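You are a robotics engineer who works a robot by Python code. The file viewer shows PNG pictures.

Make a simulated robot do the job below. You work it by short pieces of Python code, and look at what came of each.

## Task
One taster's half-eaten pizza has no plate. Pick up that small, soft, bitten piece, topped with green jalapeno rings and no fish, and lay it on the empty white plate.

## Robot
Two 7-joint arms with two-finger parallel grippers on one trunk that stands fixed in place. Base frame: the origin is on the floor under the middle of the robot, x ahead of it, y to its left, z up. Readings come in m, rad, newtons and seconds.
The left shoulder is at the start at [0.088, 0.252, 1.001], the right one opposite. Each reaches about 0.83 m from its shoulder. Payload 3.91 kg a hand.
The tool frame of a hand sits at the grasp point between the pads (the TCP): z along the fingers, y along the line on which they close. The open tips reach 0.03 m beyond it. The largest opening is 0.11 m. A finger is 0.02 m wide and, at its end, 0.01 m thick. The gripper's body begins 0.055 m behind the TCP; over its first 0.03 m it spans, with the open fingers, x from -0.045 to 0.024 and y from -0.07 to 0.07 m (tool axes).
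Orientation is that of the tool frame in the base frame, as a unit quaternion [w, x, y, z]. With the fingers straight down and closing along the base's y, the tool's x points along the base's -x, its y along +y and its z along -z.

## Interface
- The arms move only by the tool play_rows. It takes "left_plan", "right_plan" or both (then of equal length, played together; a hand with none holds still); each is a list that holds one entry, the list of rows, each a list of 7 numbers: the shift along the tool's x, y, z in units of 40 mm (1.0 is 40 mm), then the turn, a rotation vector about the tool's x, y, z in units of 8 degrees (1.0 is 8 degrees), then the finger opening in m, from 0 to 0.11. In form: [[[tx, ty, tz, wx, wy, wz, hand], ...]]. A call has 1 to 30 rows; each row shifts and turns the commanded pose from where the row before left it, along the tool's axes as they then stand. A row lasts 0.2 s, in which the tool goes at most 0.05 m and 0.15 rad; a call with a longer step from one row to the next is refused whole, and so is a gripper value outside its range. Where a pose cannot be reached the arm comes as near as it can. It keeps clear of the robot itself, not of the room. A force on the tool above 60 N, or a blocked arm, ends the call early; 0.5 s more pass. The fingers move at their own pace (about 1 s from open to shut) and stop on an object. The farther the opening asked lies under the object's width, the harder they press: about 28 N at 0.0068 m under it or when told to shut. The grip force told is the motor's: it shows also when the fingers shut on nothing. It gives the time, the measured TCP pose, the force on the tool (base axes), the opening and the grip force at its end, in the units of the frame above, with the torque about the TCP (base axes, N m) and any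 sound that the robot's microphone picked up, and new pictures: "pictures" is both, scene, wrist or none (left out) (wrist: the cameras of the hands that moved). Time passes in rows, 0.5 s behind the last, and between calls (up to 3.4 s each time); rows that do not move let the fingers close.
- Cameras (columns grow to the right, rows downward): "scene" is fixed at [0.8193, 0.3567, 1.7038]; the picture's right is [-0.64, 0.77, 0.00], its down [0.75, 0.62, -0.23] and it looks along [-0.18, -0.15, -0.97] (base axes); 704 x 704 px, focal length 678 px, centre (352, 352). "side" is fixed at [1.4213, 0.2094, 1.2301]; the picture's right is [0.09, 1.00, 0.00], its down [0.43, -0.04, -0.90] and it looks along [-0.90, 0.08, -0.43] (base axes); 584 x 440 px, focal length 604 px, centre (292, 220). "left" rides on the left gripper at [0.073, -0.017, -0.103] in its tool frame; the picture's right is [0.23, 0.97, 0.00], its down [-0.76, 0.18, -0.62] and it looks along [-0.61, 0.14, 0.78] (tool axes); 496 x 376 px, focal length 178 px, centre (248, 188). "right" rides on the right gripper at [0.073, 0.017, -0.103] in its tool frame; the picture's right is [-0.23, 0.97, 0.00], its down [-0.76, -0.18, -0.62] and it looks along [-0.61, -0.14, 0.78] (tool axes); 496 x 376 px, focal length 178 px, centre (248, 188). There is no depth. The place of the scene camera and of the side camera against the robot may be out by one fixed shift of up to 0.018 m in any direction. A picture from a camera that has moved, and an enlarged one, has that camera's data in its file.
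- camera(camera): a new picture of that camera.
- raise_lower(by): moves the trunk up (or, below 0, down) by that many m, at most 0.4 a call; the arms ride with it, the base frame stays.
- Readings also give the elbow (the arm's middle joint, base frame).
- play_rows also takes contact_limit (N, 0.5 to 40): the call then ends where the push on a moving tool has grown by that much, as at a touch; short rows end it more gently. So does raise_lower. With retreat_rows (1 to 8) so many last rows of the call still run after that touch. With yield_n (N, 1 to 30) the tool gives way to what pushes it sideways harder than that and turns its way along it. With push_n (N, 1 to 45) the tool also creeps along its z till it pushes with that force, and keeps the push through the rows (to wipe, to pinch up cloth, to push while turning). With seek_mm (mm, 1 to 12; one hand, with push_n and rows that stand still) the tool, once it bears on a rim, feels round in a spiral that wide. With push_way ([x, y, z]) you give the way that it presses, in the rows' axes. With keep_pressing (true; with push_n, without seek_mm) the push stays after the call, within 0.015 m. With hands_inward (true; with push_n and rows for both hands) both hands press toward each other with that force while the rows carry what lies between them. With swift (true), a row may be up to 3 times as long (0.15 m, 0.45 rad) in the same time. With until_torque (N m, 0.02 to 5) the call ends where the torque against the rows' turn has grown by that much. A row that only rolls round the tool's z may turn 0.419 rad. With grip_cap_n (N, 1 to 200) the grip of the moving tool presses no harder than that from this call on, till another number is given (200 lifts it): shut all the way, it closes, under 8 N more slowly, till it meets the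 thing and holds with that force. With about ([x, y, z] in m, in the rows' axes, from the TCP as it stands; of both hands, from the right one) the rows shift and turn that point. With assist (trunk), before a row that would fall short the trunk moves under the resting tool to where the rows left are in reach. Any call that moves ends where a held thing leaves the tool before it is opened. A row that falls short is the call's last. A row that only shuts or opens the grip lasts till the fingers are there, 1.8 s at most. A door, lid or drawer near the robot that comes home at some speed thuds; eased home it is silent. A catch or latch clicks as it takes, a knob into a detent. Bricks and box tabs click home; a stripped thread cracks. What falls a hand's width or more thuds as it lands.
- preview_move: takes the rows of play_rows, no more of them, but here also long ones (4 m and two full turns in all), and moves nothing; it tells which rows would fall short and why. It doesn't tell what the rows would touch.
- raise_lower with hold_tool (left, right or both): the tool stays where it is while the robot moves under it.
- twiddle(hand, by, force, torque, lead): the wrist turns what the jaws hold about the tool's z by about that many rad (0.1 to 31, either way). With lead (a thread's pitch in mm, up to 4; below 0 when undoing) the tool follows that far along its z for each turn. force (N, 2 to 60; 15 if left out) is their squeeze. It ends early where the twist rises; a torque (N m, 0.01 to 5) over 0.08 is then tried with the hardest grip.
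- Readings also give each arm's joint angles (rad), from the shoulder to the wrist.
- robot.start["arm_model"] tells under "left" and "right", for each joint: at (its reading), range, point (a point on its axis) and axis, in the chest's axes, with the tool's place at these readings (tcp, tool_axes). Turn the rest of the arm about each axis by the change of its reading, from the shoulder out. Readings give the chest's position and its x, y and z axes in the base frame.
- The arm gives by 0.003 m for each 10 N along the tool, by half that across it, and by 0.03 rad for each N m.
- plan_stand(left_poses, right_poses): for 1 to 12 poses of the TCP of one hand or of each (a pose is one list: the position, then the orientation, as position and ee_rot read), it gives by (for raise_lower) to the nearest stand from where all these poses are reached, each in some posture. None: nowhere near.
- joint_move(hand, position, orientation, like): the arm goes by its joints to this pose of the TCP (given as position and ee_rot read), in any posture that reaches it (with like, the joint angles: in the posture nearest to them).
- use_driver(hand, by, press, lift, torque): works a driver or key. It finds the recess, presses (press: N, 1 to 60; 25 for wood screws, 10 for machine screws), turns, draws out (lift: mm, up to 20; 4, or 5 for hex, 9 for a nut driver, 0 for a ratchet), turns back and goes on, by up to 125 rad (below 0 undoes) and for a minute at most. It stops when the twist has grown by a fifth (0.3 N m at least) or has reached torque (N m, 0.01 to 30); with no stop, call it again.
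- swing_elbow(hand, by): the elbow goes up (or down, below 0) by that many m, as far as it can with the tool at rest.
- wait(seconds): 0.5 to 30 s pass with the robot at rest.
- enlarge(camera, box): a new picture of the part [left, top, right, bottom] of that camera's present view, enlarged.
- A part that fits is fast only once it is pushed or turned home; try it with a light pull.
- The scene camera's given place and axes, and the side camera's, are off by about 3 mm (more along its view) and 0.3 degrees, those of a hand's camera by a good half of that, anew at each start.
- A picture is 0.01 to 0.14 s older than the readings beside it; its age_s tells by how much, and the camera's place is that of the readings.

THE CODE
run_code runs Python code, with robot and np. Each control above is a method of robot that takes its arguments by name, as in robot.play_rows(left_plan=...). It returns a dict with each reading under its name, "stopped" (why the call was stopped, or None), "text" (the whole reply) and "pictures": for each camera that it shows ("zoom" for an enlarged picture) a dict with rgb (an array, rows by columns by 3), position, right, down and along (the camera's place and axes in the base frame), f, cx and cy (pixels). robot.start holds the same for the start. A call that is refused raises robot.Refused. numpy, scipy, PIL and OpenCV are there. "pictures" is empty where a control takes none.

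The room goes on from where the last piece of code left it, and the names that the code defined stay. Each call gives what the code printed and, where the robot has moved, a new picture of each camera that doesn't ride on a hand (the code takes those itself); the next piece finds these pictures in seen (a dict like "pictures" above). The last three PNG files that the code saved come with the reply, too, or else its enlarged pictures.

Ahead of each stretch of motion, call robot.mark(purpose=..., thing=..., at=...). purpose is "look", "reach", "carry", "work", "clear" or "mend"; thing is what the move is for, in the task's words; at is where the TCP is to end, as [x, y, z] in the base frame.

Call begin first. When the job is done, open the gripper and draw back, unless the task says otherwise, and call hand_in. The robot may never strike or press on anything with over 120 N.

Request:
begin()

```text
The code runs in /workdir/runs/start0.
time_s: 0.0
left_position: [0.4284, 0.4183, 1.0564]
left_ee_rot: [-0.001, 0.0, 1.0, 0.0]
left_contact_force: [0.2, -0.5, 0.0]
left_ft_torque: [-0.01, 0.01, 0.01]
left_grip_width: 0.1099
left_grip_force: 0.1
left_joint angles: [0.457, 2.138, 0.504, 1.772, 2.185, -1.717, 0.442]
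left_elbow: [0.1451, 0.5254, 1.1866]
right_position: [0.4878, -0.026, 1.0225]
right_ee_rot: [0.0, 0.001, 1.0, 0.001]
right_contact_force: [-0.3, -0.9, 0.3]
right_ft_torque: [-0.01, -0.03, 0.0]
right_grip_width: 0.1102
right_grip_force: 0.1
right_joint angles: [2.391, 0.204, -1.175, 1.518, 1.759, -2.011, 1.396]
right_elbow: [0.4111, -0.295, 1.0771]
trunk travel left (down, up): [-0.26, 0.254]
chest position: [0.0719, -0.0008, 1.0122]
chest axes: [[0.8121, -0.0003, -0.5835], [0.0004, 1.0, 0.0], [0.5835, -0.0002, 0.8121]]
at 0 s; pictures: scene, side
```

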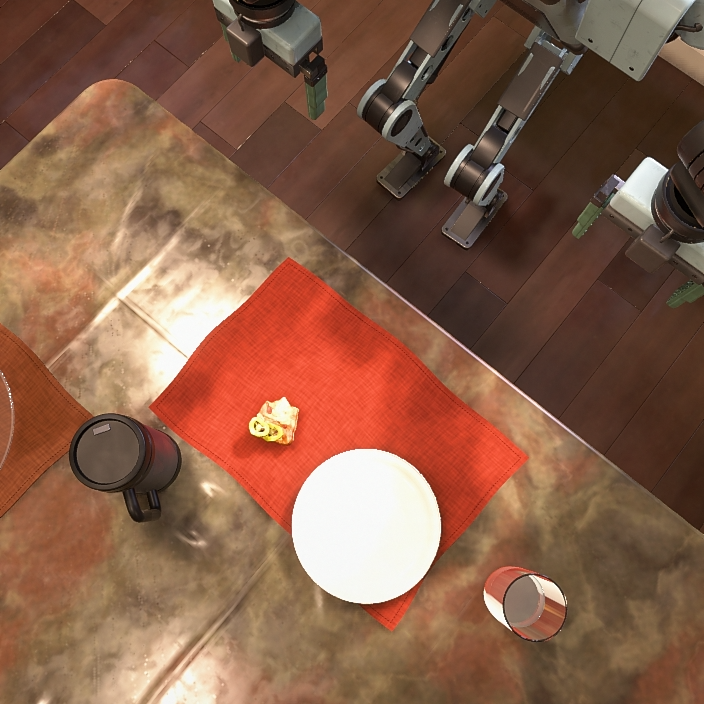

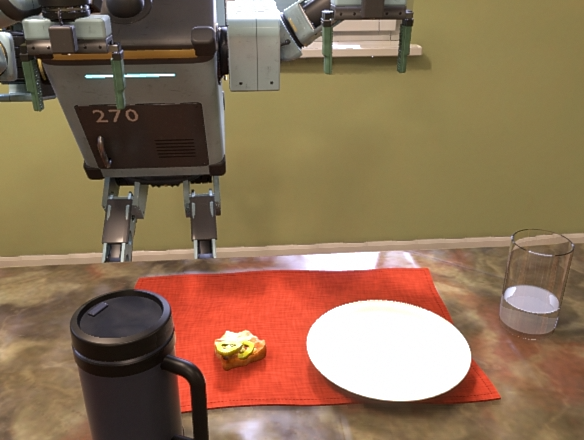

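```python
print(robot.start.keys())
for k,p in robot.start['pictures'].items():
    print(k,{a:(b if a!='rgb' else b.shape) for a,b in p.items()})
from PIL import Image
z1=robot.enlarge(camera='scene',box=[215,362,335,482])
z2=robot.enlarge(camera='side',box=[190,305,290,385])
for z in (z1,z2):
    p=z['pictures']['zoom'];print({a:(b if a!='rgb' else b.shape) for a,b in p.items()})
print(robot.start['arm_model'])
```

```text
dict_keys(['stopped', 'text', 'time_s', 'left_position', 'left_ee_rot', 'left_contact_force', 'left_ft_torque', 'left_grip_width', 'left_grip_force', 'left_joint angles', 'left_elbow', 'right_position', 'right_ee_rot', 'right_contact_force', 'right_ft_torque', 'right_grip_width', 'right_grip_force', 'right_joint angles', 'right_elbow', 'trunk travel left (down, up)', 'chest position', 'chest axes', 'pictures', 'arm_model'])
scene {'position': array([0.8193, 0.3567, 1.7038]), 'right': array([-0.6414,  0.7672,  0.    ]), 'down': array([ 0.7467,  0.6243, -0.2296]), 'along': array([-0.1762, -0.1473, -0.9733]), 'f': 677.8, 'cx': 352.0, 'cy': 352.0, 'age_s': 0.044, 'rgb': (704, 704, 3)}
right {'position': array([ 0.4152, -0.0106,  1.1269]), 'right': array([ 2.292e-01,  9.734e-01, -7.000e-04]), 'down': array([ 0.7604, -0.1786,  0.6243]), 'along': array([ 0.6077, -0.1436, -0.7812]), 'f': 178.0, 'cx': 248.0, 'cy': 188.0, 'age_s': 0.031, 'rgb': (376, 496, 3)}
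left {'position': array([0.3549, 0.4006, 1.1608]), 'right': array([-0.2271,  0.9738,  0.0011]), 'down': array([0.7613, 0.1769, 0.6237]), 'along': array([ 0.6073,  0.1424, -0.7816]), 'f': 178.0, 'cx': 248.0, 'cy': 188.0, 'age_s': 0.046, 'rgb': (376, 496, 3)}
side {'position': array([1.4213, 0.2094, 1.2301]), 'right': array([0.0876, 0.9962, 0.    ]), 'down': array([ 0.4257, -0.0374, -0.9041]), 'along': array([-0.9006,  0.0792, -0.4273]), 'f': 604.4, 'cx': 292.0, 'cy': 220.0, 'age_s': 0.037, 'rgb': (440, 584, 3)}
{'position': array([0.8193, 0.3567, 1.7038]), 'right': array([-0.6414,  0.7672,  0.    ]), 'down': array([ 0.7467,  0.6243, -0.2296]), 'along': array([-0.1762, -0.1473, -0.9733]), 'f': 3976.4, 'cx': 803.7, 'cy': -58.7, 'age_s': 0.044, 'rgb': (704, 704, 3)}
{'position': array([1.4213, 0.2094, 1.2301]), 'right': array([0.0876, 0.9962, 0.    ]), 'down': array([ 0.4257, -0.0374, -0.9041]), 'along': array([-0.9006,  0.0792, -0.4273]), 'f': 3324.4, 'cx': 578.0, 'cy': -467.5, 'age_s': 0.037, 'rgb': (440, 584, 3)}
{'left': {'at': [0.45675, 2.13838, 0.50457, 1.77133, 2.18515, -1.71723, 0.44174], 'range': [[-1.15192, 2.96706], [-0.40143, 2.56563], [-2.56563, 2.56563], [0.03491, 2.51327], [-2.86234, 2.86234], [-2.00713, 2.00713], [-3.00197, 3.00197]], 'point': [[0.02, 0.182, 0.0], [0.02, 0.252, 0.0], [-0.0037, 0.3362, 0.0482], [-0.0407, 0.5248, 0.1831], [0.0189, 0.5065, 0.2648], [0.1528, 0.4182, 0.3986], [0.1849, 0.4182, 0.354]], 'axis': [[0.0, -1.0, 0.0], [0.8975, 0.0, 0.4411], [0.2371, -0.8432, -0.4825], [0.7594, 0.4706, -0.4492], [-0.641, 0.4227, -0.6407], [-0.3466, -0.9042, -0.2498], [-0.584, -0.0004, 0.8118]], 'slides': [False, False, False, False, False, False, False], 'tcp': [0.2638, 0.4183, 0.2444], 'tool_axes': [[-0.8118, -0.0004, -0.584], [-0.0006, 1.0, 0.0001], [0.584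, 0.0004, -0.8118]]}, 'right': {'at': [2.39145, 0.20455, -1.17478, 1.51826, 1.75982, -2.0101, 1.39626], 'range': [[-1.15192, 2.96706], [-0.40143, 2.56563], [-2.56563, 2.56563], [0.03491, 2.51327], [-2.86234, 2.86234], [-2.00713, 2.00713], [-3.00197, 3.00197]], 'point': [[0.02, -0.182, 0.0], [0.02, -0.252, 0.0], [0.0867, -0.2723, 0.0715], [0.2375, -0.2925, 0.2504], [0.2461, -0.2124, 0.3142], [0.2212, -0.0262, 0.4055], [0.2532, -0.0262, 0.3609]], 'axis': [[0.0, -1.0, 0.0], [0.7316, 0.0, -0.6818], [0.6676, -0.2032, 0.7163], [-0.7284, -0.3778, 0.5717], [-0.1192, 0.8914, 0.4372], [0.7995, -0.1749, 0.5746], [0.5835, -0.0007, -0.8121]], 'slides': [False, False, False, False, False, False, False], 'tcp': [0.332, -0.0263, 0.2512], 'tool_axes': [[-0.8121, 0.0013, -0.5835], [0.0015, 1.0, 0.0002], [0.5835, -0.0007, -0.8121]]}}
at 0 s; pictures: 002_zoom.png, 003_zoom.png
```

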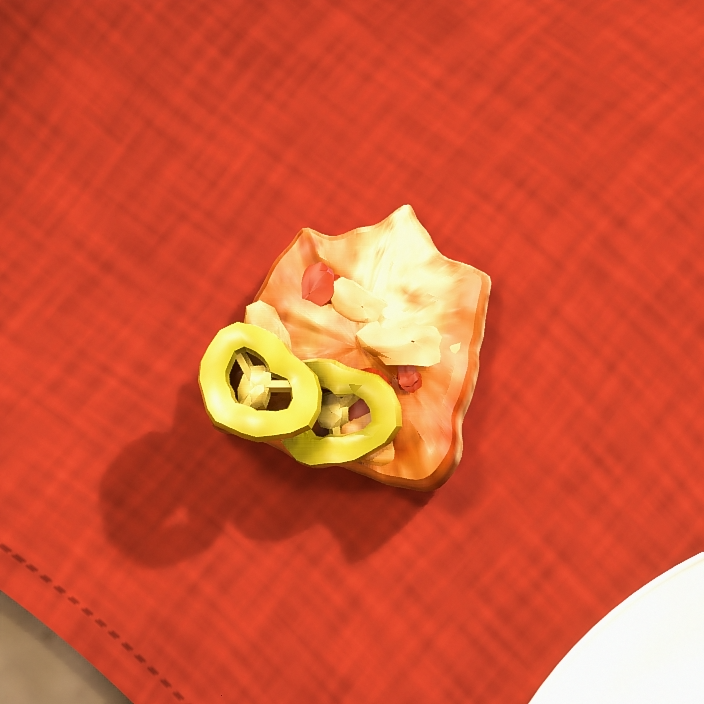

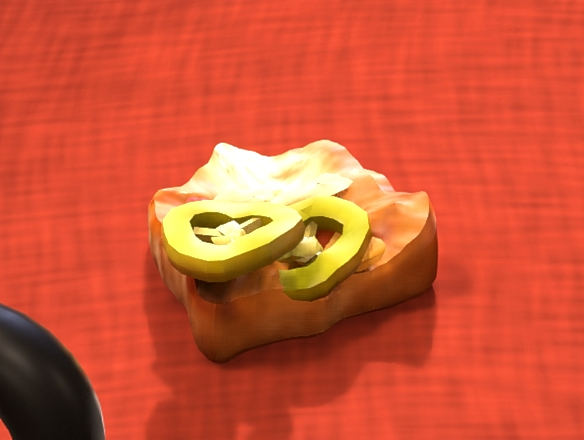

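```python
S=robot.start['pictures']
im=np.concatenate([S['left']['rgb'],S['right']['rgb']],1)
Image.fromarray(im).resize((1984,752),Image.LANCZOS).save('hands.png')
z3=robot.enlarge(camera='scene',box=[270,430,470,640])
z4=robot.enlarge(camera='side',box=[290,255,520,425])
Image.fromarray(z3['pictures']['zoom']['rgb']).save('p1.png')
Image.fromarray(z4['pictures']['zoom']['rgb']).save('p2.png')
```

```text
at 0 s; pictures: hands.png, p1.png, p2.png
```

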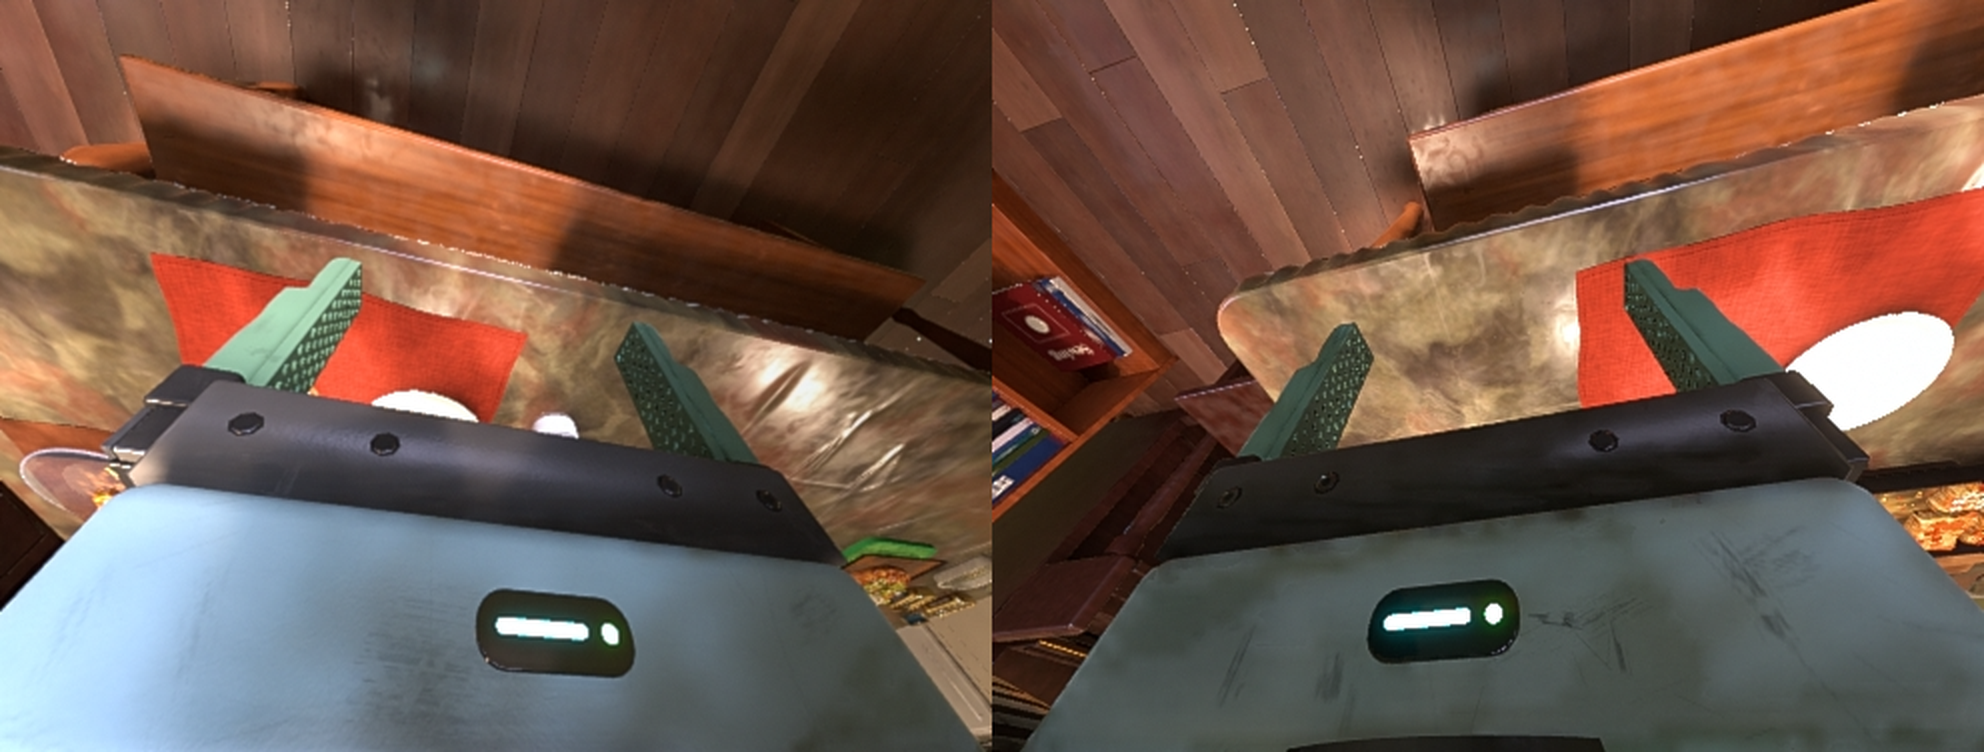

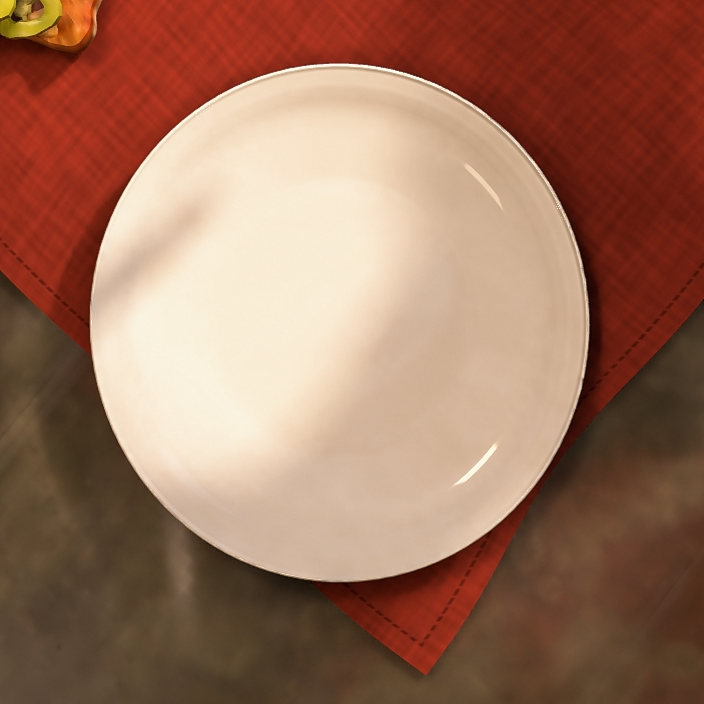

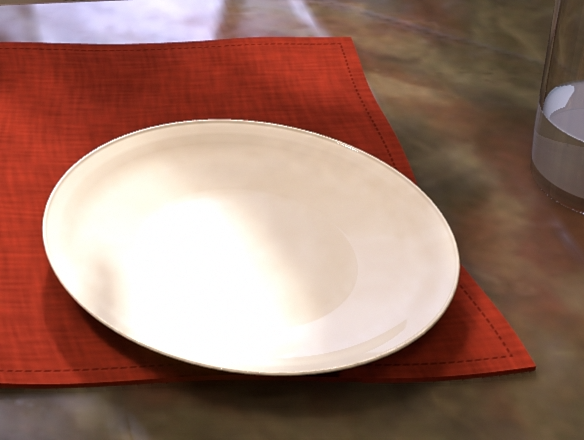

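```python
def ray(p,u,v):
    d=p['along']+p['right']*(u-p['cx'])/p['f']+p['down']*(v-p['cy'])/p['f']
    return np.array(p['position']),d/np.linalg.norm(d)
def tri(*rs):
    A=np.zeros((3,3));b=np.zeros(3)
    for o,d in rs:
        M=np.eye(3)-np.outer(d,d);A+=M;b+=M@o
    x=np.linalg.solve(A,b)
    return x.round(4),[round(float(np.linalg.norm(np.cross(x-o,d))),4) for o,d in rs]
def onz(p,u,v,z):
    o,d=ray(p,u,v);return o+d*(z-o[2])/d[2]
def proj(p,X):
    d=np.array(X)-p['position'];z=d@p['along']
    return np.array([p['cx']+p['f']*(d@p['right'])/z,p['cy']+p['f']*(d@p['down'])/z])
sc,sd=S['scene'],S['side']
Z1,Z2,Z3,Z4=[z['pictures']['zoom'] for z in (z1,z2,z3,z4)]
print('mat corner far-left',tri(ray(Z3,427,675),ray(Z4,536,369)))
print('mat corner near-left',tri(ray(sc,528,458),ray(Z4,351,38)))
print('mat corner near-right',tri(ray(sc,289,257),ray(sd,138,279)))
print('with hands near-right',tri(ray(sc,289,257),ray(sd,138,279),ray(S['left'],152/2,254/2),ray(S['right'],(1577-992)/2,271/2)))
print('hands only',tri(ray(S['left'],152/2,254/2),ray(S['right'],(1577-992)/2,271/2)))
print('ring1 seed',tri(ray(Z1,256,385),ray(Z2,230,231)))
print('tip mid',tri(ray(Z1,407,206),ray(Z2,222,144)))
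print('corner a',tri(ray(Z1,305,229),ray(Z2,157,191)))
print('corner b',tri(ray(Z1,489,277),ray(Z2,328,141)))
print('corner c',tri(ray(Z1,428,478),ray(Z2,426,193)))
print('mug top',tri(ray(sc,101,428),ray(sd,97,309)))
# plate rim
import cv2
from scipy.optimize import least_squares
r3=[(340,64),(589,320),(340,581),(90,320),(165,137),(515,140),(515,507),(164,507)]
def rimpts(Z):
    a=Z['rgb'].astype(int); m=((a[...,2]>110)&(a[...,0]>170)&(a[...,1]>140)).astype(np.uint8)
    n,l,st,_=cv2.connectedComponentsWithStats(m); k=1+np.argmax(st[1:,4])
    c,_=cv2.findContours((l==k).astype(np.uint8),cv2.RETR_EXTERNAL,cv2.CHAIN_APPROX_NONE)
    return cv2.convexHull(c[0])[:,0,:]+0.5
P3,P4=rimpts(Z3),rimpts(Z4)
def res(q):
    o=[]
    for Z,P in((Z3,P3),(Z4,P4)):
        for u,v in P:o.append(np.linalg.norm(onz(Z,u,v,q[2])[:2]-q[:2])-q[3])
    return o
s=least_squares(res,[.8,.37,.77,.1]);print('plate',s.x,np.std(s.fun))
```

```text
mat corner far-left (array([0.9031, 0.4965, 0.7466]), [0.0002, 0.0002])
mat corner near-left (array([0.6056, 0.4986, 0.7489]), [0.0004, 0.0004])
mat corner near-right (array([0.594 , 0.0435, 0.7457]), [0.0015, 0.0015])
with hands near-right (array([0.5915, 0.0448, 0.7453]), [0.0024, 0.0032, 0.0022, 0.0053])
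hands only (array([0.5865, 0.0486, 0.7525]), [0.0003, 0.0003])
ring1 seed (array([0.815 , 0.1855, 0.7738]), [0.0005, 0.0005])
tip mid (array([0.7595, 0.1822, 0.7577]), [0.0001, 0.0001])
corner a (array([0.7795, 0.1674, 0.7597]), [0.0001, 0.0001])
corner b (array([0.7597, 0.208 , 0.757 ]), [0.0006, 0.0006])
corner c (array([0.8054, 0.2302, 0.774 ]), [0.0011, 0.0011])
mug top (array([0.9339, 0.0706, 0.9146]), [0.0006, 0.0006])
plate [0.81938744 0.38156829 0.76789537 0.10010816] 0.00035148669607033194
at 0 s; pictures: none, as the robot has not moved
```

```python
a=robot.enlarge(camera='scene',box=[560,180,704,324])['pictures']['zoom']
b=robot.enlarge(camera='side',box=[305,0,425,90])['pictures']['zoom']
c=robot.enlarge(camera='scene',box=[205,0,345,140])['pictures']['zoom']
d=robot.enlarge(camera='side',box=[15,35,135,125])['pictures']['zoom']
def draw(Z,tcp):
    im=np.ascontiguousarray(Z['rgb']).copy()
    for sy in(-1,1):
        for yy in(.055,.065):
            for xx in(-.01,.01):
                uv=proj(Z,np.array(tcp)+[xx,sy*yy,-.03]);cv2.circle(im,tuple(int(round(t)) for t in uv),2,(255,0,255),-1)
    return im
L=robot.start['left_position'];R=robot.start['right_position']
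Image.fromarray(np.concatenate([draw(a,L),draw(c,R)],1)).save('c1.png')
Image.fromarray(np.concatenate([draw(b,L),draw(d,R)],1)).save('c2.png')
```

```text
at 0 s; pictures: c1.png, c2.png
```

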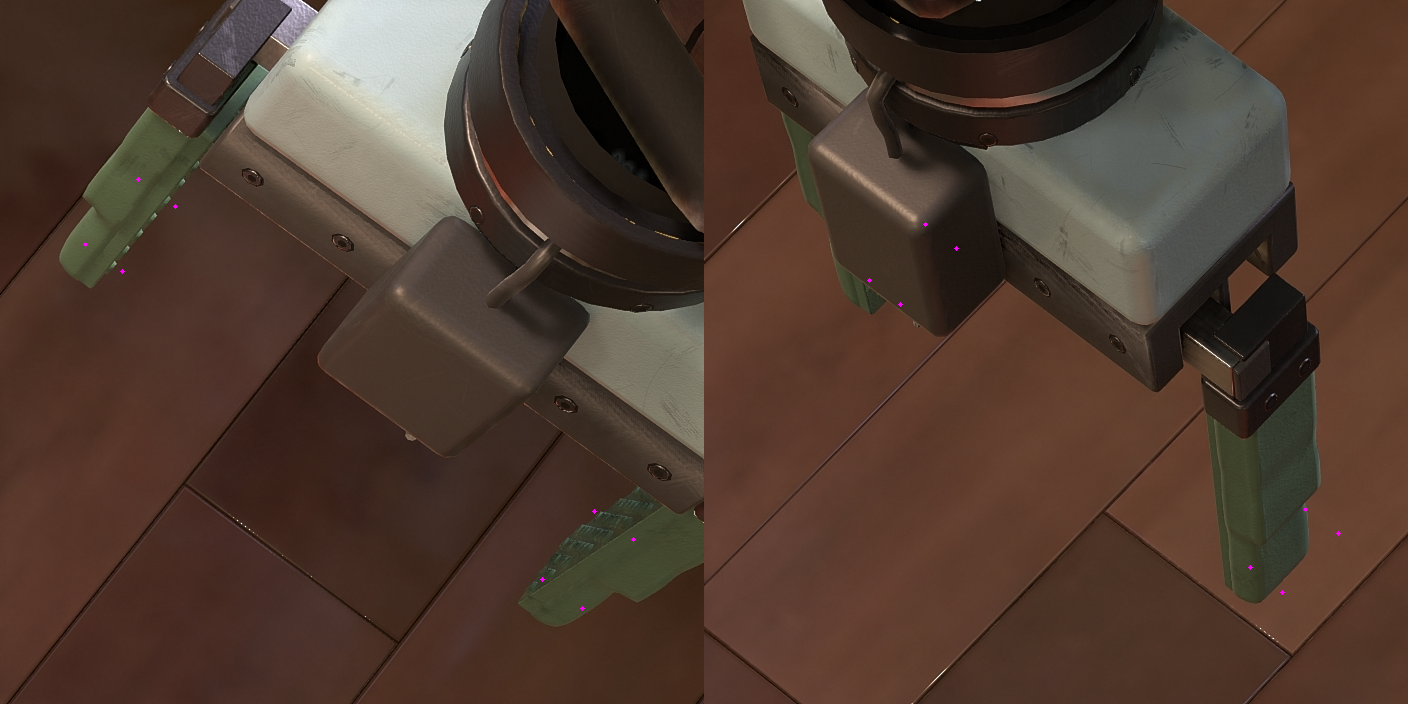

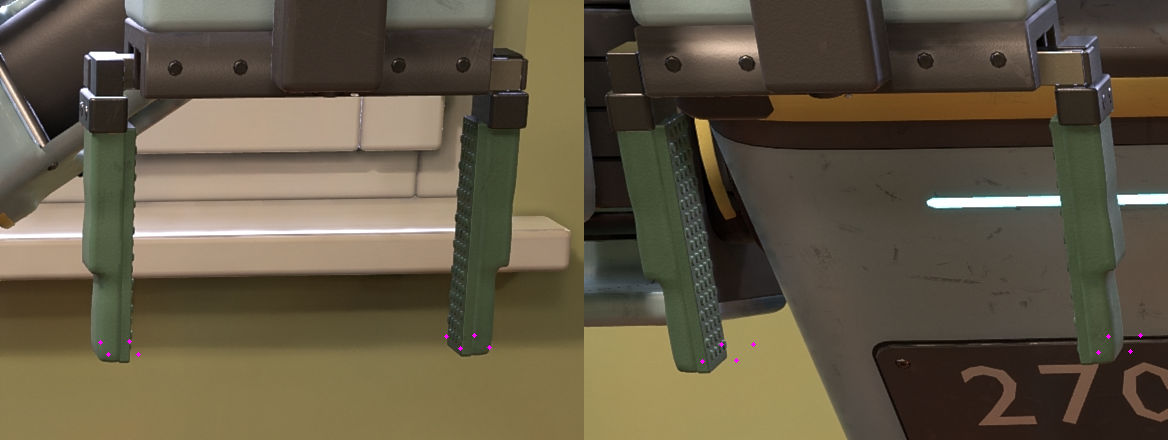

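```python
obs=[((a,91,289),(b,129,362),np.array(L)+[.01,-.055,-.03]),((a,518,603),(b,463,356),np.array(L)+[.01,.055,-.03]),
((c,168,315),(d,124,373),np.array(R)+[.01,-.055,-.03]),((c,522,586),(d,497,364),np.array(R)+[.01,.055,-.03])]
E=[]
for r1,r2,X in obs:
    x,e=tri(ray(*r1),ray(*r2));print(x,e,(X-x).round(4));E.append(X-x)
shift=np.mean(E,0);print('shift',shift)
# top-down map of the piece (camera frame coordinates), x up, y left
def ortho(Z,cx,cy,z,half=.05,n=800):
    g=np.linspace(half,-half,n)
    X=np.stack(np.broadcast_arrays(cx+g[:,None],cy+g[None,:],z),-1)-Z['position']
    w=X@Z['along'];u=Z['cx']+Z['f']*(X@Z['right'])/w-.5;v=Z['cy']+Z['f']*(X@Z['down'])/w-.5
    im=cv2.remap(np.ascontiguousarray(Z['rgb']),u.astype('f4'),v.astype('f4'),cv2.INTER_CUBIC)
    for k in np.arange(-half,half+1e-6,.01):
        t=int((half-k)/(2*half)*(n-1))
        cv2.line(im,(0,t),(n,t),(0,0,255),1);cv2.line(im,(t,0),(t,n),(0,0,255),1)
        cv2.putText(im,'%.3f'%(cx+k),(2,t-2),0,.45,(255,255,255),1);cv2.putText(im,'%.3f'%(cy+k),(t+2,12),0,.45,(255,255,255),1)
    return im
Image.fromarray(ortho(Z1,.79,.2,.762)).save('o.png')
for n_,uv in dict(front=(216,362),right=(434,285),left=(152,245),mid=(188,318)).items(): print(n_,onz(Z2,*uv,.747).round(4))
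print('mug rim',[onz(sc,u,v,.915).round(3) for u,v in[(108,414),(147,452),(108,491),(70,452)]],'handle',onz(sc,142,520,.88).round(3))
```

```text
[0.4454 0.36   1.0251] [0.0005, 0.0005] [-0.007   0.0033  0.0013]
[0.4456 0.4725 1.0251] [0.0, 0.0] [-0.0072  0.0008  0.0013]
[ 0.5031 -0.0873  0.9896] [0.0012, 0.0012] [-0.0053  0.0063  0.0029]
[0.5039 0.0256 0.9901] [0.0011, 0.0011] [-0.0061  0.0034  0.0024]
shift [-0.0064    0.00345   0.001975]
front [0.8264 0.1808 0.747 ]
right [0.8036 0.2305 0.747 ]
left [0.783  0.1655 0.747 ]
mid [0.8105 0.1743 0.747 ]
mug rim [array([0.917, 0.066, 0.915]), array([0.92 , 0.132, 0.915]), array([0.98 , 0.128, 0.915]), array([0.977, 0.063, 0.915])] handle [0.985 0.173 0.88 ]
at 0 s; pictures: o.png
```

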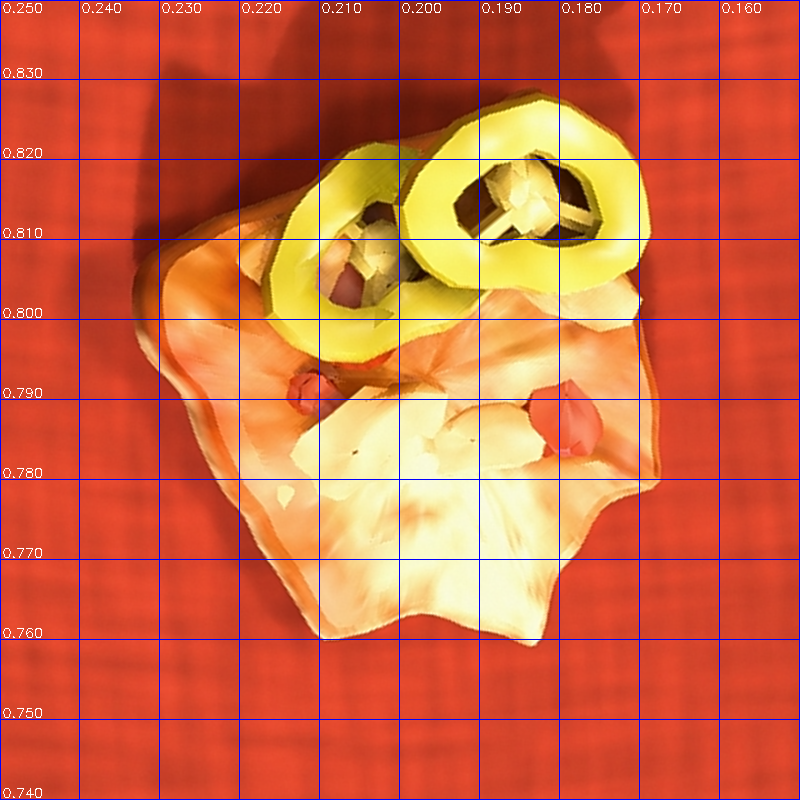

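```python
from scipy.spatial.transform import Rotation as Rot, Slerp
def q2R(q): return Rot.from_quat([q[1],q[2],q[3],q[0]])
def R2q(r): x,y,z,w=r.as_quat();return [float(w),float(x),float(y),float(z)]
DOWN=q2R([0,0,1,0])
def ori(yaw,tilt=0): return Rot.from_euler('z',yaw,degrees=True)*Rot.from_euler('y',-tilt,degrees=True)*DOWN
G=np.array([.791,.197,.746+.033])+shift
PL=np.array([.8194,.3816,.755+.033])+shift
print(G,PL,ori(22,20).apply([0,0,1]))
print('glass',tri(ray(sc,535,607),ray(sd,542,241)))
for tilt in(0,10,15,20,25,30):
    ps=[list(map(float,p))+R2q(ori(22,tilt)) for p in(G,G+[0,0,.08],PL,PL+[0,0,.08])]
    r=robot.plan_stand(left_poses=ps);print(tilt,r['text'])
```

```text
[0.7846   0.20045  0.780975] [0.813    0.38505  0.789975] [ 0.31711555  0.128123   -0.93969262]
glass (array([0.7659, 0.5871, 0.8762]), [0.0002, 0.0002])
0 by: None
10 by: None
15 by: None
20 by: None
25 by: None
30 by: None
at 0 s; pictures: scene, side
```

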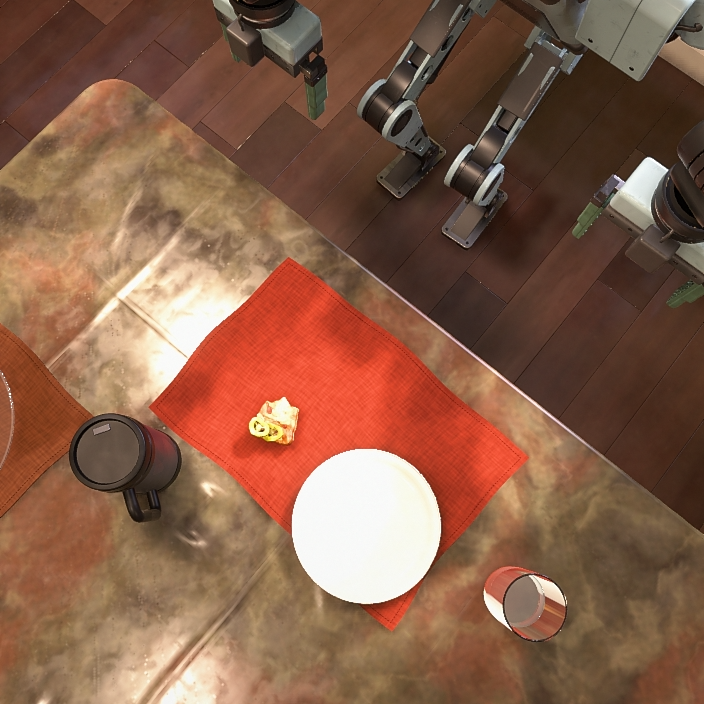

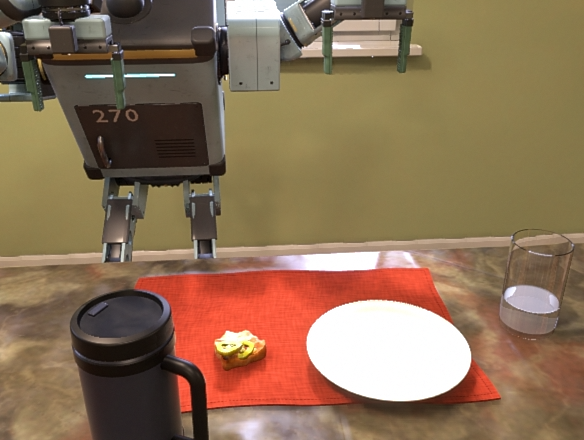

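```python
for name,p in(('G',G),('G+',G+[0,0,.05]),('PL',PL),('PL+',PL+[0,0,.04])):
    for tilt in(0,15,20,25,30,35,40,45,50):
        r=robot.plan_stand(left_poses=[list(map(float,p))+R2q(ori(22,tilt))]);print(name,tilt,r['text'],end=' | ')
    print()
```

```text
G 0 by: None | G 15 by: None | G 20 by: -0.2 | G 25 by: -0.2 | G 30 by: -0.2 | G 35 by: -0.2 | G 40 by: -0.2 | G 45 by: -0.2 | G 50 by: -0.2 | 
G+ 0 by: None | G+ 15 by: None | G+ 20 by: None | G+ 25 by: None | G+ 30 by: -0.1 | G+ 35 by: -0.1 | G+ 40 by: -0.1 | G+ 45 by: -0.2 | G+ 50 by: -0.2 | 
PL 0 by: None | PL 15 by: None | PL 20 by: None | PL 25 by: None | PL 30 by: None | PL 35 by: -0.2 | PL 40 by: -0.2 | PL 45 by: -0.2 | PL 50 by: -0.2 | 
PL+ 0 by: None | PL+ 15 by: None | PL+ 20 by: None | PL+ 25 by: None | PL+ 30 by: None | PL+ 35 by: -0.2 | PL+ 40 by: -0.2 | PL+ 45 by: -0.2 | PL+ 50 by: -0.2 |
at 0 s; pictures: scene, side
```

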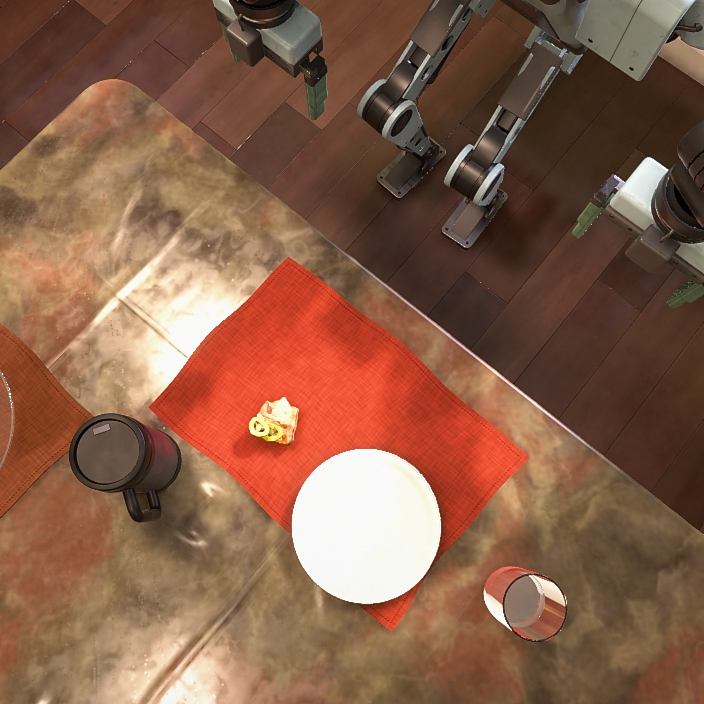

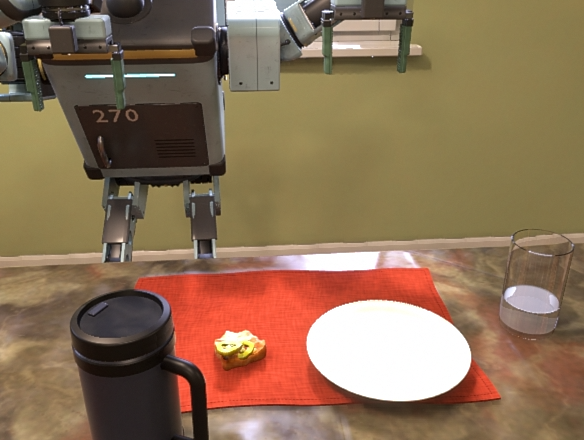

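```python
def rows_from(p0,r0,poses):
    rows=[];p=np.array(p0,float);r=r0
    for P,Q,h in poses:
        t=r.inv().apply(np.array(P)-p)/.04;w=np.degrees((r.inv()*Q).as_rotvec())/8
        rows.append([*map(float,t),*map(float,w),float(h)]);p=np.array(P,float);r=Q
    return rows
def tcp_for(c,floor,yaw,tilt,clear=.002):
    r=ori(yaw,tilt);t=np.radians(tilt)
    p=np.array([c[0],c[1],0.])-r.apply([.002,0,.021]);p[2]=floor+clear+.03*np.cos(t)+.01*np.sin(t)
    return p,r
print('edge',onz(sc,340,250,.745)+shift,onz(sc,690,523,.745)+shift,onz(sc,150,95,.745)+shift)
r0=q2R(robot.start['left_ee_rot'])
for tilt in(30,35,40,45):
    g,r=tcp_for(G,.748,22,tilt);pl,_=tcp_for(PL,.755,22,tilt)
    ps=[g+[-.03,-.01,.07],g,g+[0,0,.05],pl+[0,0,.045],pl]
    o=robot.preview_move(left_plan=[rows_from(L,r0,[(p,r,.08) for p in ps])]);print(tilt,g.round(3),pl.round(3),o['text'])
    print(robot.plan_stand(left_poses=[list(map(float,p))+R2q(r) for p in ps])['text'])
```

```text
edge [0.52976571 0.09987504 0.746975  ] [0.52684223 0.72534793 0.746975  ] [ 0.52277193 -0.30266623  0.746975  ]
30 [0.776 0.197 0.781] [0.805 0.382 0.788] left hand would fall short: row 1, 2, 3, 4, 5 (row 1: joint 2 at its end (1 is at the shoulder); short by 0.085 m and 0.122 rad; another posture of the arm reaches the last pose; with assist the robot looks for a place from which the rows are in reach)
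by: None
35 [0.775 0.197 0.78 ] [0.803 0.381 0.787] left hand would fall short: row 1, 2, 3, 4, 5 (row 1: joint 2 at its end (1 is at the shoulder); short by 0.078 m and 0.14 rad; another posture of the arm reaches the last pose; with assist the robot looks for a place from which the rows are in reach)
by: -0.2
40 [0.774 0.196 0.779] [0.802 0.381 0.786] left hand would fall short: row 1, 2, 3, 4, 5 (row 1: joint 2 at its end (1 is at the shoulder); short by 0.07 m and 0.122 rad; another posture of the arm reaches the last pose; with assist the robot looks for a place from which the rows are in reach)
by: -0.2
45 [0.772 0.195 0.778] [0.801 0.38  0.785] left hand would fall short: row 1, 2, 3, 4 (row 1: joint 2 at its end (1 is at the shoulder); short by 0.064 m and 0.14 rad; another posture of the arm reaches the last pose; with assist the robot looks for a place from which the rows are in reach)
by: -0.2
at 0 s; pictures: scene, side
```

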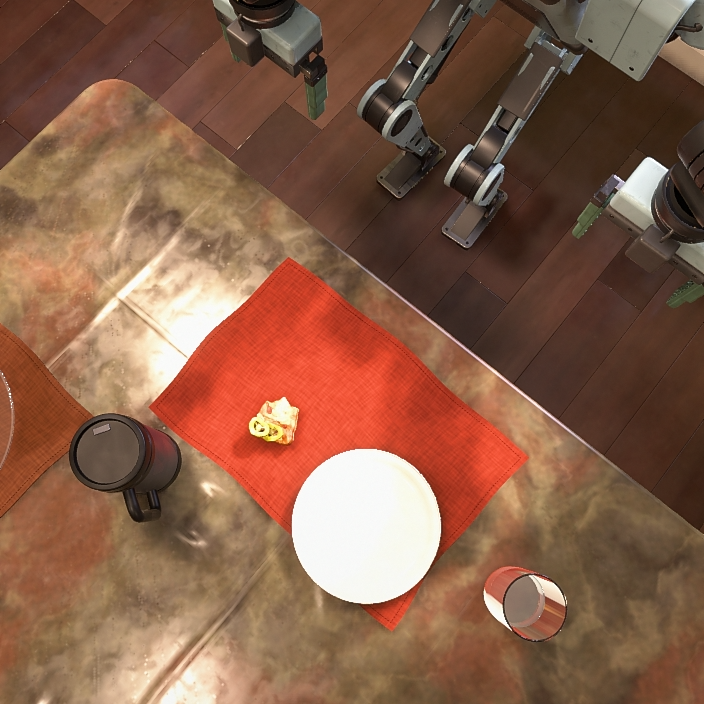

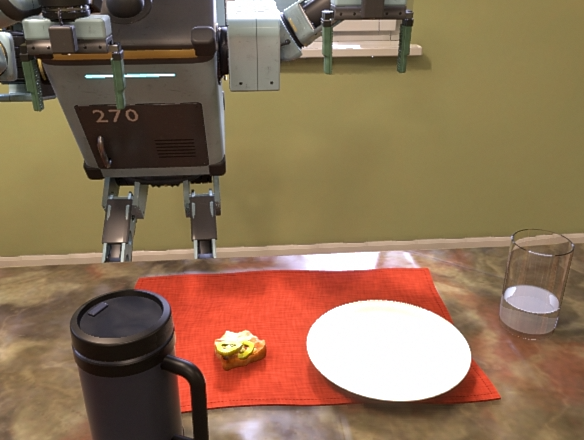

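```python
M=robot.start['arm_model']['left']
CP=np.array(robot.start['chest position']);CA=np.array(robot.start['chest axes']).T
q0=np.array(M['at']);rng=np.array(M['range']);PT=np.array(M['point']);AX=np.array(M['axis']);AX/=np.linalg.norm(AX,axis=1)[:,None]
def fk(q):
    Rm=np.eye(3);t=np.zeros(3);pts=[]
    for i in range(7):
        pts.append(Rm@PT[i]+t)
        Ri=Rot.from_rotvec(AX[i]*(q[i]-q0[i])).as_matrix()
        t=t+Rm@(PT[i]-Ri@PT[i]);Rm=Rm@Ri
    return CP+CA@(Rm@np.array(M['tcp'])+t),Rot.from_matrix(CA@Rm@np.array(M['tool_axes']).T),CP+np.array(pts)@CA.T
p,r,pts=fk(q0);print(p,R2q(r),pts.round(3))
def ik(P,Q,qs,w=1e-3):
    def f(q):
        p,r,_=fk(q);return np.r_[p-P,.2*(r*Q.inv()).as_rotvec(),w*(q-qs)]
    s=least_squares(f,np.clip(qs,rng[:,0]+.02,rng[:,1]-.02),bounds=(rng[:,0]+.01,rng[:,1]-.01));return s.x,np.linalg.norm(s.fun[:6])
rs=np.random.RandomState(0)
for tilt in(35,40):
    g,r=tcp_for(G,.748,22,tilt);pl,_=tcp_for(PL,.755,22,tilt)
    pre=g+[-.03,-.012,.08]
    print('tilt',tilt,[round(float(np.linalg.norm(x-r.apply([0,0,.19])-pts[1])),3) for x in(pre,g,pl+[0,0,.04],pl)])
    sols=[]
    for k in range(40):
        q,e=ik(pre,r,rs.uniform(rng[:,0],rng[:,1]))
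        if e<1e-3: sols.append(q)
    sols.sort(key=lambda q:np.linalg.norm(q-q0))
    for q in sols:
        path=np.array([fk(q0+(q-q0)*s)[0] for s in np.linspace(0,1,21)])
        u=(pre-L)/np.linalg.norm(pre-L);dev=np.linalg.norm(np.cross(path-L,u),axis=1).max()
        print(q.round(2),'d %.2f'%np.linalg.norm(q-q0),'elbow',fk(q)[2][3].round(2),'dev %.2f minz %.2f'%(dev,path[:,2].min()))
```

```text
[0.4289067  0.41737198 1.05674994] [0.00029058140072933176, -1.7139049034201304e-05, 0.9999999367009206, 0.00020461392337083967] [[0.088 0.181 1.001]
 [0.088 0.251 1.001]
 [0.097 0.335 1.054]
 [0.146 0.524 1.185]
 [0.242 0.506 1.216]
 [0.429 0.417 1.247]
 [0.429 0.417 1.192]]
tilt 35 [0.566, 0.597, 0.621, 0.623]
[ 1.78  0.16 -0.66  1.17  0.27 -1.68  0.83] d 3.35 elbow [0.4  0.29 0.89] dev 0.30 minz 0.75
[ 2.03  0.34 -1.21  1.17  0.75 -1.53  1.11] d 3.40 elbow [0.41 0.33 0.96] dev 0.27 minz 0.76
[ 2.05  0.35 -1.26  1.17  0.78 -1.51  1.13] d 3.42 elbow [0.41 0.34 0.96] dev 0.27 minz 0.76
[ 1.71  0.05 -0.44  1.17  0.04 -1.71  0.69] d 3.44 elbow [0.4  0.25 0.87] dev 0.31 minz 0.75
[ 2.17  0.37 -1.48  1.17  0.95 -1.41  1.21] d 3.55 elbow [0.41 0.34 1.  ] dev 0.26 minz 0.76
[ 1.65 -0.29  0.11  1.17 -0.53 -1.62  0.33] d 3.90 elbow [0.38 0.16 0.86] dev 0.34 minz 0.74
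[ 1.66 -0.36  0.22  1.17 -0.63 -1.58  0.27] d 4.01 elbow [0.37 0.14 0.87] dev 0.34 minz 0.75
[ 1.67 -0.37  0.24  1.17 -0.65 -1.57  0.26] d 4.03 elbow [0.37 0.14 0.87] dev 0.34 minz 0.75
[ 1.67 -0.39  0.27  1.17 -0.68 -1.55  0.24] d 4.07 elbow [0.37 0.13 0.87] dev 0.35 minz 0.75
[ 2.69  0.12 -2.56  1.17  1.81 -0.82  1.34] d 4.53 elbow [0.39 0.28 1.14] dev 0.23 minz 0.72
[ 1.65 -0.15 -0.13  1.17  2.85  1.68 -2.67] d 5.39 elbow [0.39 0.2  0.86] dev 0.33 minz 0.85
[ 1.67 -0.39  0.27  1.17  2.46  1.55 -2.9 ] d 5.50 elbow [0.37 0.13 0.87] dev 0.35 minz 0.84
[ 1.67 -0.39  0.27  1.17  2.46  1.55 -2.9 ] d 5.50 elbow [0.37 0.13 0.87] dev 0.35 minz 0.84
[ 2.69  0.12 -2.56  1.17 -1.33  0.82 -1.8 ] d 6.53 elbow [0.39 0.28 1.14] dev 0.33 minz 0.79
[ 2.4   0.34 -1.91  1.17 -1.88  1.2  -1.82] d 6.59 elbow [0.41 0.34 1.06] dev 0.33 minz 0.82
[ 2.39  0.35 -1.89  1.17 -1.89  1.21 -1.82] d 6.59 elbow [0.41 0.34 1.06] dev 0.33 minz 0.82
[ 1.79  0.17 -0.68  1.17 -2.85  1.68 -2.3 ] d 7.20 elbow [0.4  0.29 0.89] dev 0.32 minz 0.82
[ 1.79  0.17 -0.68  1.17 -2.85  1.68 -2.3 ] d 7.20 elbow [0.4  0.29 0.89] dev 0.32 minz 0.82
[ 1.79  0.17 -0.68  1.17 -2.85  1.68 -2.3 ] d 7.20 elbow [0.4  0.29 0.89] dev 0.32 minz 0.82
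tilt 40 [0.554, 0.586, 0.607, 0.61]
[ 1.83  0.26 -0.88  1.25  0.38 -1.62  0.99] d 3.33 elbow [0.4  0.32 0.9 ] dev 0.29 minz 0.75
[ 1.86  0.29 -0.95  1.25  0.45 -1.6   1.03] d 3.34 elbow [0.4  0.32 0.91] dev 0.29 minz 0.75
[ 1.64  0.02 -0.41  1.25 -0.07 -1.67  0.67] d 3.48 elbow [0.39 0.25 0.85] dev 0.31 minz 0.75
[ 1.62 -0.03 -0.32  1.25 -0.15 -1.66  0.61] d 3.54 elbow [0.38 0.23 0.85] dev 0.32 minz 0.74
[ 2.21  0.39 -1.58  1.25  0.91 -1.36  1.32] d 3.64 elbow [0.41 0.35 1.01] dev 0.26 minz 0.75
[ 1.59 -0.16 -0.13  1.25 -0.36 -1.62  0.46] d 3.70 elbow [0.38 0.19 0.84] dev 0.33 minz 0.74
[ 1.59 -0.21 -0.06  1.25 -0.42 -1.61  0.42] d 3.76 elbow [0.37 0.18 0.84] dev 0.33 minz 0.74
[ 1.59 -0.24 -0.02  1.25 -0.46 -1.59  0.39] d 3.81 elbow [0.37 0.17 0.84] dev 0.33 minz 0.74
[ 1.59 -0.31  0.09  1.25 -0.57 -1.55  0.32] d 3.92 elbow [0.37 0.15 0.84] dev 0.34 minz 0.74
[ 1.59 -0.35  0.14  1.25 -0.61 -1.53  0.29] d 3.97 elbow [0.36 0.14 0.85] dev 0.34 minz 0.74
[ 2.45  0.34 -2.02  1.25  1.21 -1.14  1.45] d 4.02 elbow [0.4  0.34 1.07] dev 0.25 minz 0.75
[ 1.6  -0.39  0.21  1.25 -0.68 -1.5   0.25] d 4.04 elbow [0.36 0.13 0.85] dev 0.34 minz 0.74
[ 1.6  -0.12 -0.19  1.25  2.85  1.64 -2.63] d 5.32 elbow [0.38 0.21 0.84] dev 0.31 minz 0.85
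[ 1.6  -0.39  0.21  1.25  2.46  1.5  -2.89] d 5.44 elbow [0.36 0.13 0.85] dev 0.33 minz 0.84
[ 1.6  -0.39  0.21  1.25  2.46  1.5  -2.89] d 5.44 elbow [0.36 0.13 0.85] dev 0.33 minz 0.84
[ 2.7   0.13 -2.56  1.25 -1.51  0.8  -1.63] d 6.56 elbow [0.39 0.28 1.14] dev 0.33 minz 0.79
[ 2.63  0.21 -2.38  1.25 -1.66  0.91 -1.63] d 6.56 elbow [0.4  0.3  1.12] dev 0.32 minz 0.80
[ 2.04  0.37 -1.3   1.25 -2.43  1.48 -1.94] d 6.81 elbow [0.41 0.35 0.96] dev 0.31 minz 0.82
[ 1.78  0.22 -0.77  1.25 -2.85  1.64 -2.22] d 7.14 elbow [0.4  0.3  0.89] dev 0.31 minz 0.82
[ 1.78  0.22 -0.77  1.25 -2.85  1.64 -2.22] d 7.14 elbow [0.4  0.3  0.89] dev 0.31 minz 0.82
at 0 s; pictures: none, as the robot has not moved
```

```python
g,rg=tcp_for(G,.748,22,40)
pre=g+[-.055,-.022,.12]
ql,e=ik(pre,rg,np.array([2.05,.38,-1.3,1.3,.7,-1.5,1.2]));print(ql.round(2),e,fk(ql)[2][3])
robot.mark(purpose='reach',thing='half-eaten pizza piece with jalapeno rings',at=[float(x) for x in g])
try:
    o=robot.joint_move(hand='left',position=[float(x) for x in pre],orientation=R2q(rg),like=[float(x) for x in ql]);print(o['text'])
    H=robot.camera(camera='left')['pictures']['left']
    Image.fromarray(H['rgb']).resize((992,752),Image.LANCZOS).save('h.png')
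except robot.Refused as ex: print('refused',ex)
```

```text
[ 2.09  0.4  -1.27  1.37  0.75 -1.6   1.23] 7.843771751360577e-07 [0.40547458 0.35326941 0.97658446]
time_s: 4.8
left_position: [0.7172, 0.175, 0.8991]
left_ee_rot: [0.335, -0.182, 0.922, 0.064]
left_contact_force: [-0.1, -0.2, -1.0]
left_ft_torque: [0.03, 0.04, 0.02]
left_grip_width: 0.1099
left_grip_force: 0.0
left_joint angles: [2.056, 0.382, -1.208, 1.368, 0.703, -1.625, 1.21]
left_elbow: [0.4033, 0.3509, 0.9643]
right_position: [0.4878, -0.026, 1.0225]
right_ee_rot: [0.0, 0.001, 1.0, 0.001]
right_contact_force: [-0.5, 0.1, 0.5]
right_ft_torque: [0.02, 0.01, 0.06]
right_grip_width: 0.1102
right_grip_force: 0.1
right_joint angles: [2.386, 0.202, -1.166, 1.518, 1.754, -2.018, 1.398]
right_elbow: [0.4115, -0.2932, 1.0736]
trunk travel left (down, up): [-0.26, 0.254]
chest position: [0.0719, -0.0008, 1.012]
chest axes: [[0.812, -0.0001, -0.5836], [0.0001, 1.0, 0.0], [0.5836, 0.0, 0.812]]
at 5 s; pictures: scene, side, h.png
```

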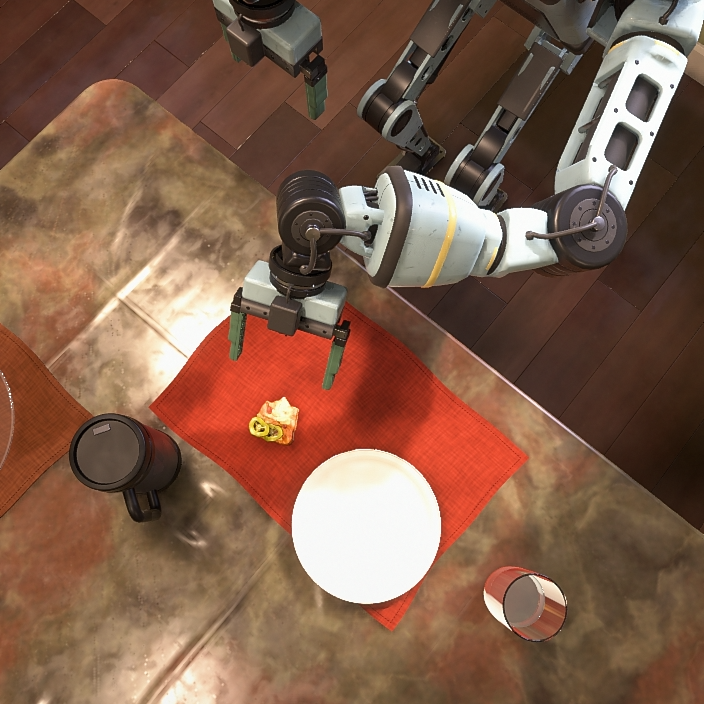

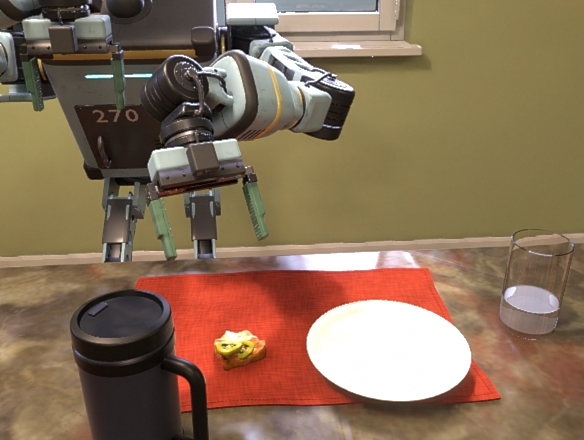

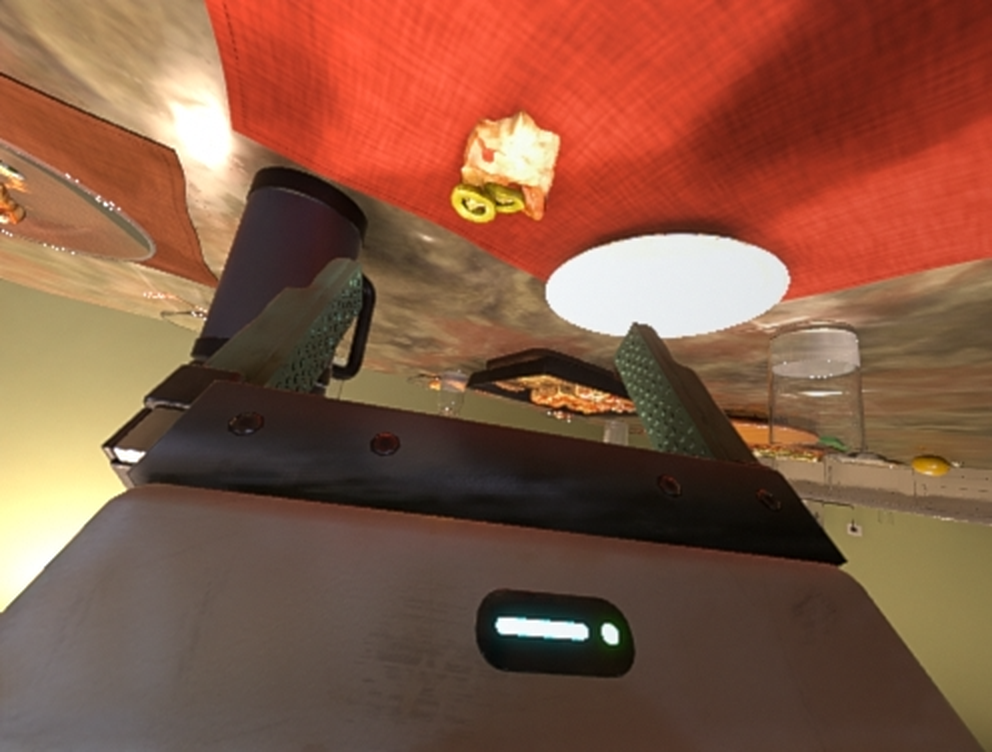

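```python
P=np.array(o['left_position']);Q=q2R(o['left_ee_rot'])
a=robot.enlarge(camera='scene',box=[215,270,355,410])['pictures']['zoom']
b=robot.enlarge(camera='side',box=[140,165,284,273])['pictures']['zoom']
hz=robot.enlarge(camera='left',box=[205,45,305,121])['pictures']['zoom']
def draw2(Z,P,Q,w,sh):
    im=np.ascontiguousarray(Z['rgb']).copy()
    for sy in(-1,1):
        for yy in(w/2,w/2+.01):
            for xx in(-.01,.01):
                uv=proj(Z,P+Q.apply([xx,sy*yy,.03])-sh);cv2.circle(im,tuple(int(round(t)) for t in uv),2,(255,0,255),-1)
    return im
Image.fromarray(draw2(a,P,Q,.11,shift)).save('c1.png');Image.fromarray(draw2(b,P,Q,.11,shift)).resize((1168,880),Image.LANCZOS).save('c2.png')
im=np.ascontiguousarray(hz['rgb']).copy()
feat=np.array([[.815,.1855,.7738],[.7595,.1822,.7577],[.7795,.1674,.7597],[.7597,.208,.757],[.8054,.2302,.774]])
for X in feat: cv2.circle(im,tuple(int(round(t)) for t in proj(hz,X+shift)),3,(0,0,255),-1)
Image.fromarray(im).resize((992,752),Image.LANCZOS).save('c3.png')
```

```text
at 5 s; pictures: c1.png, c2.png, c3.png
```

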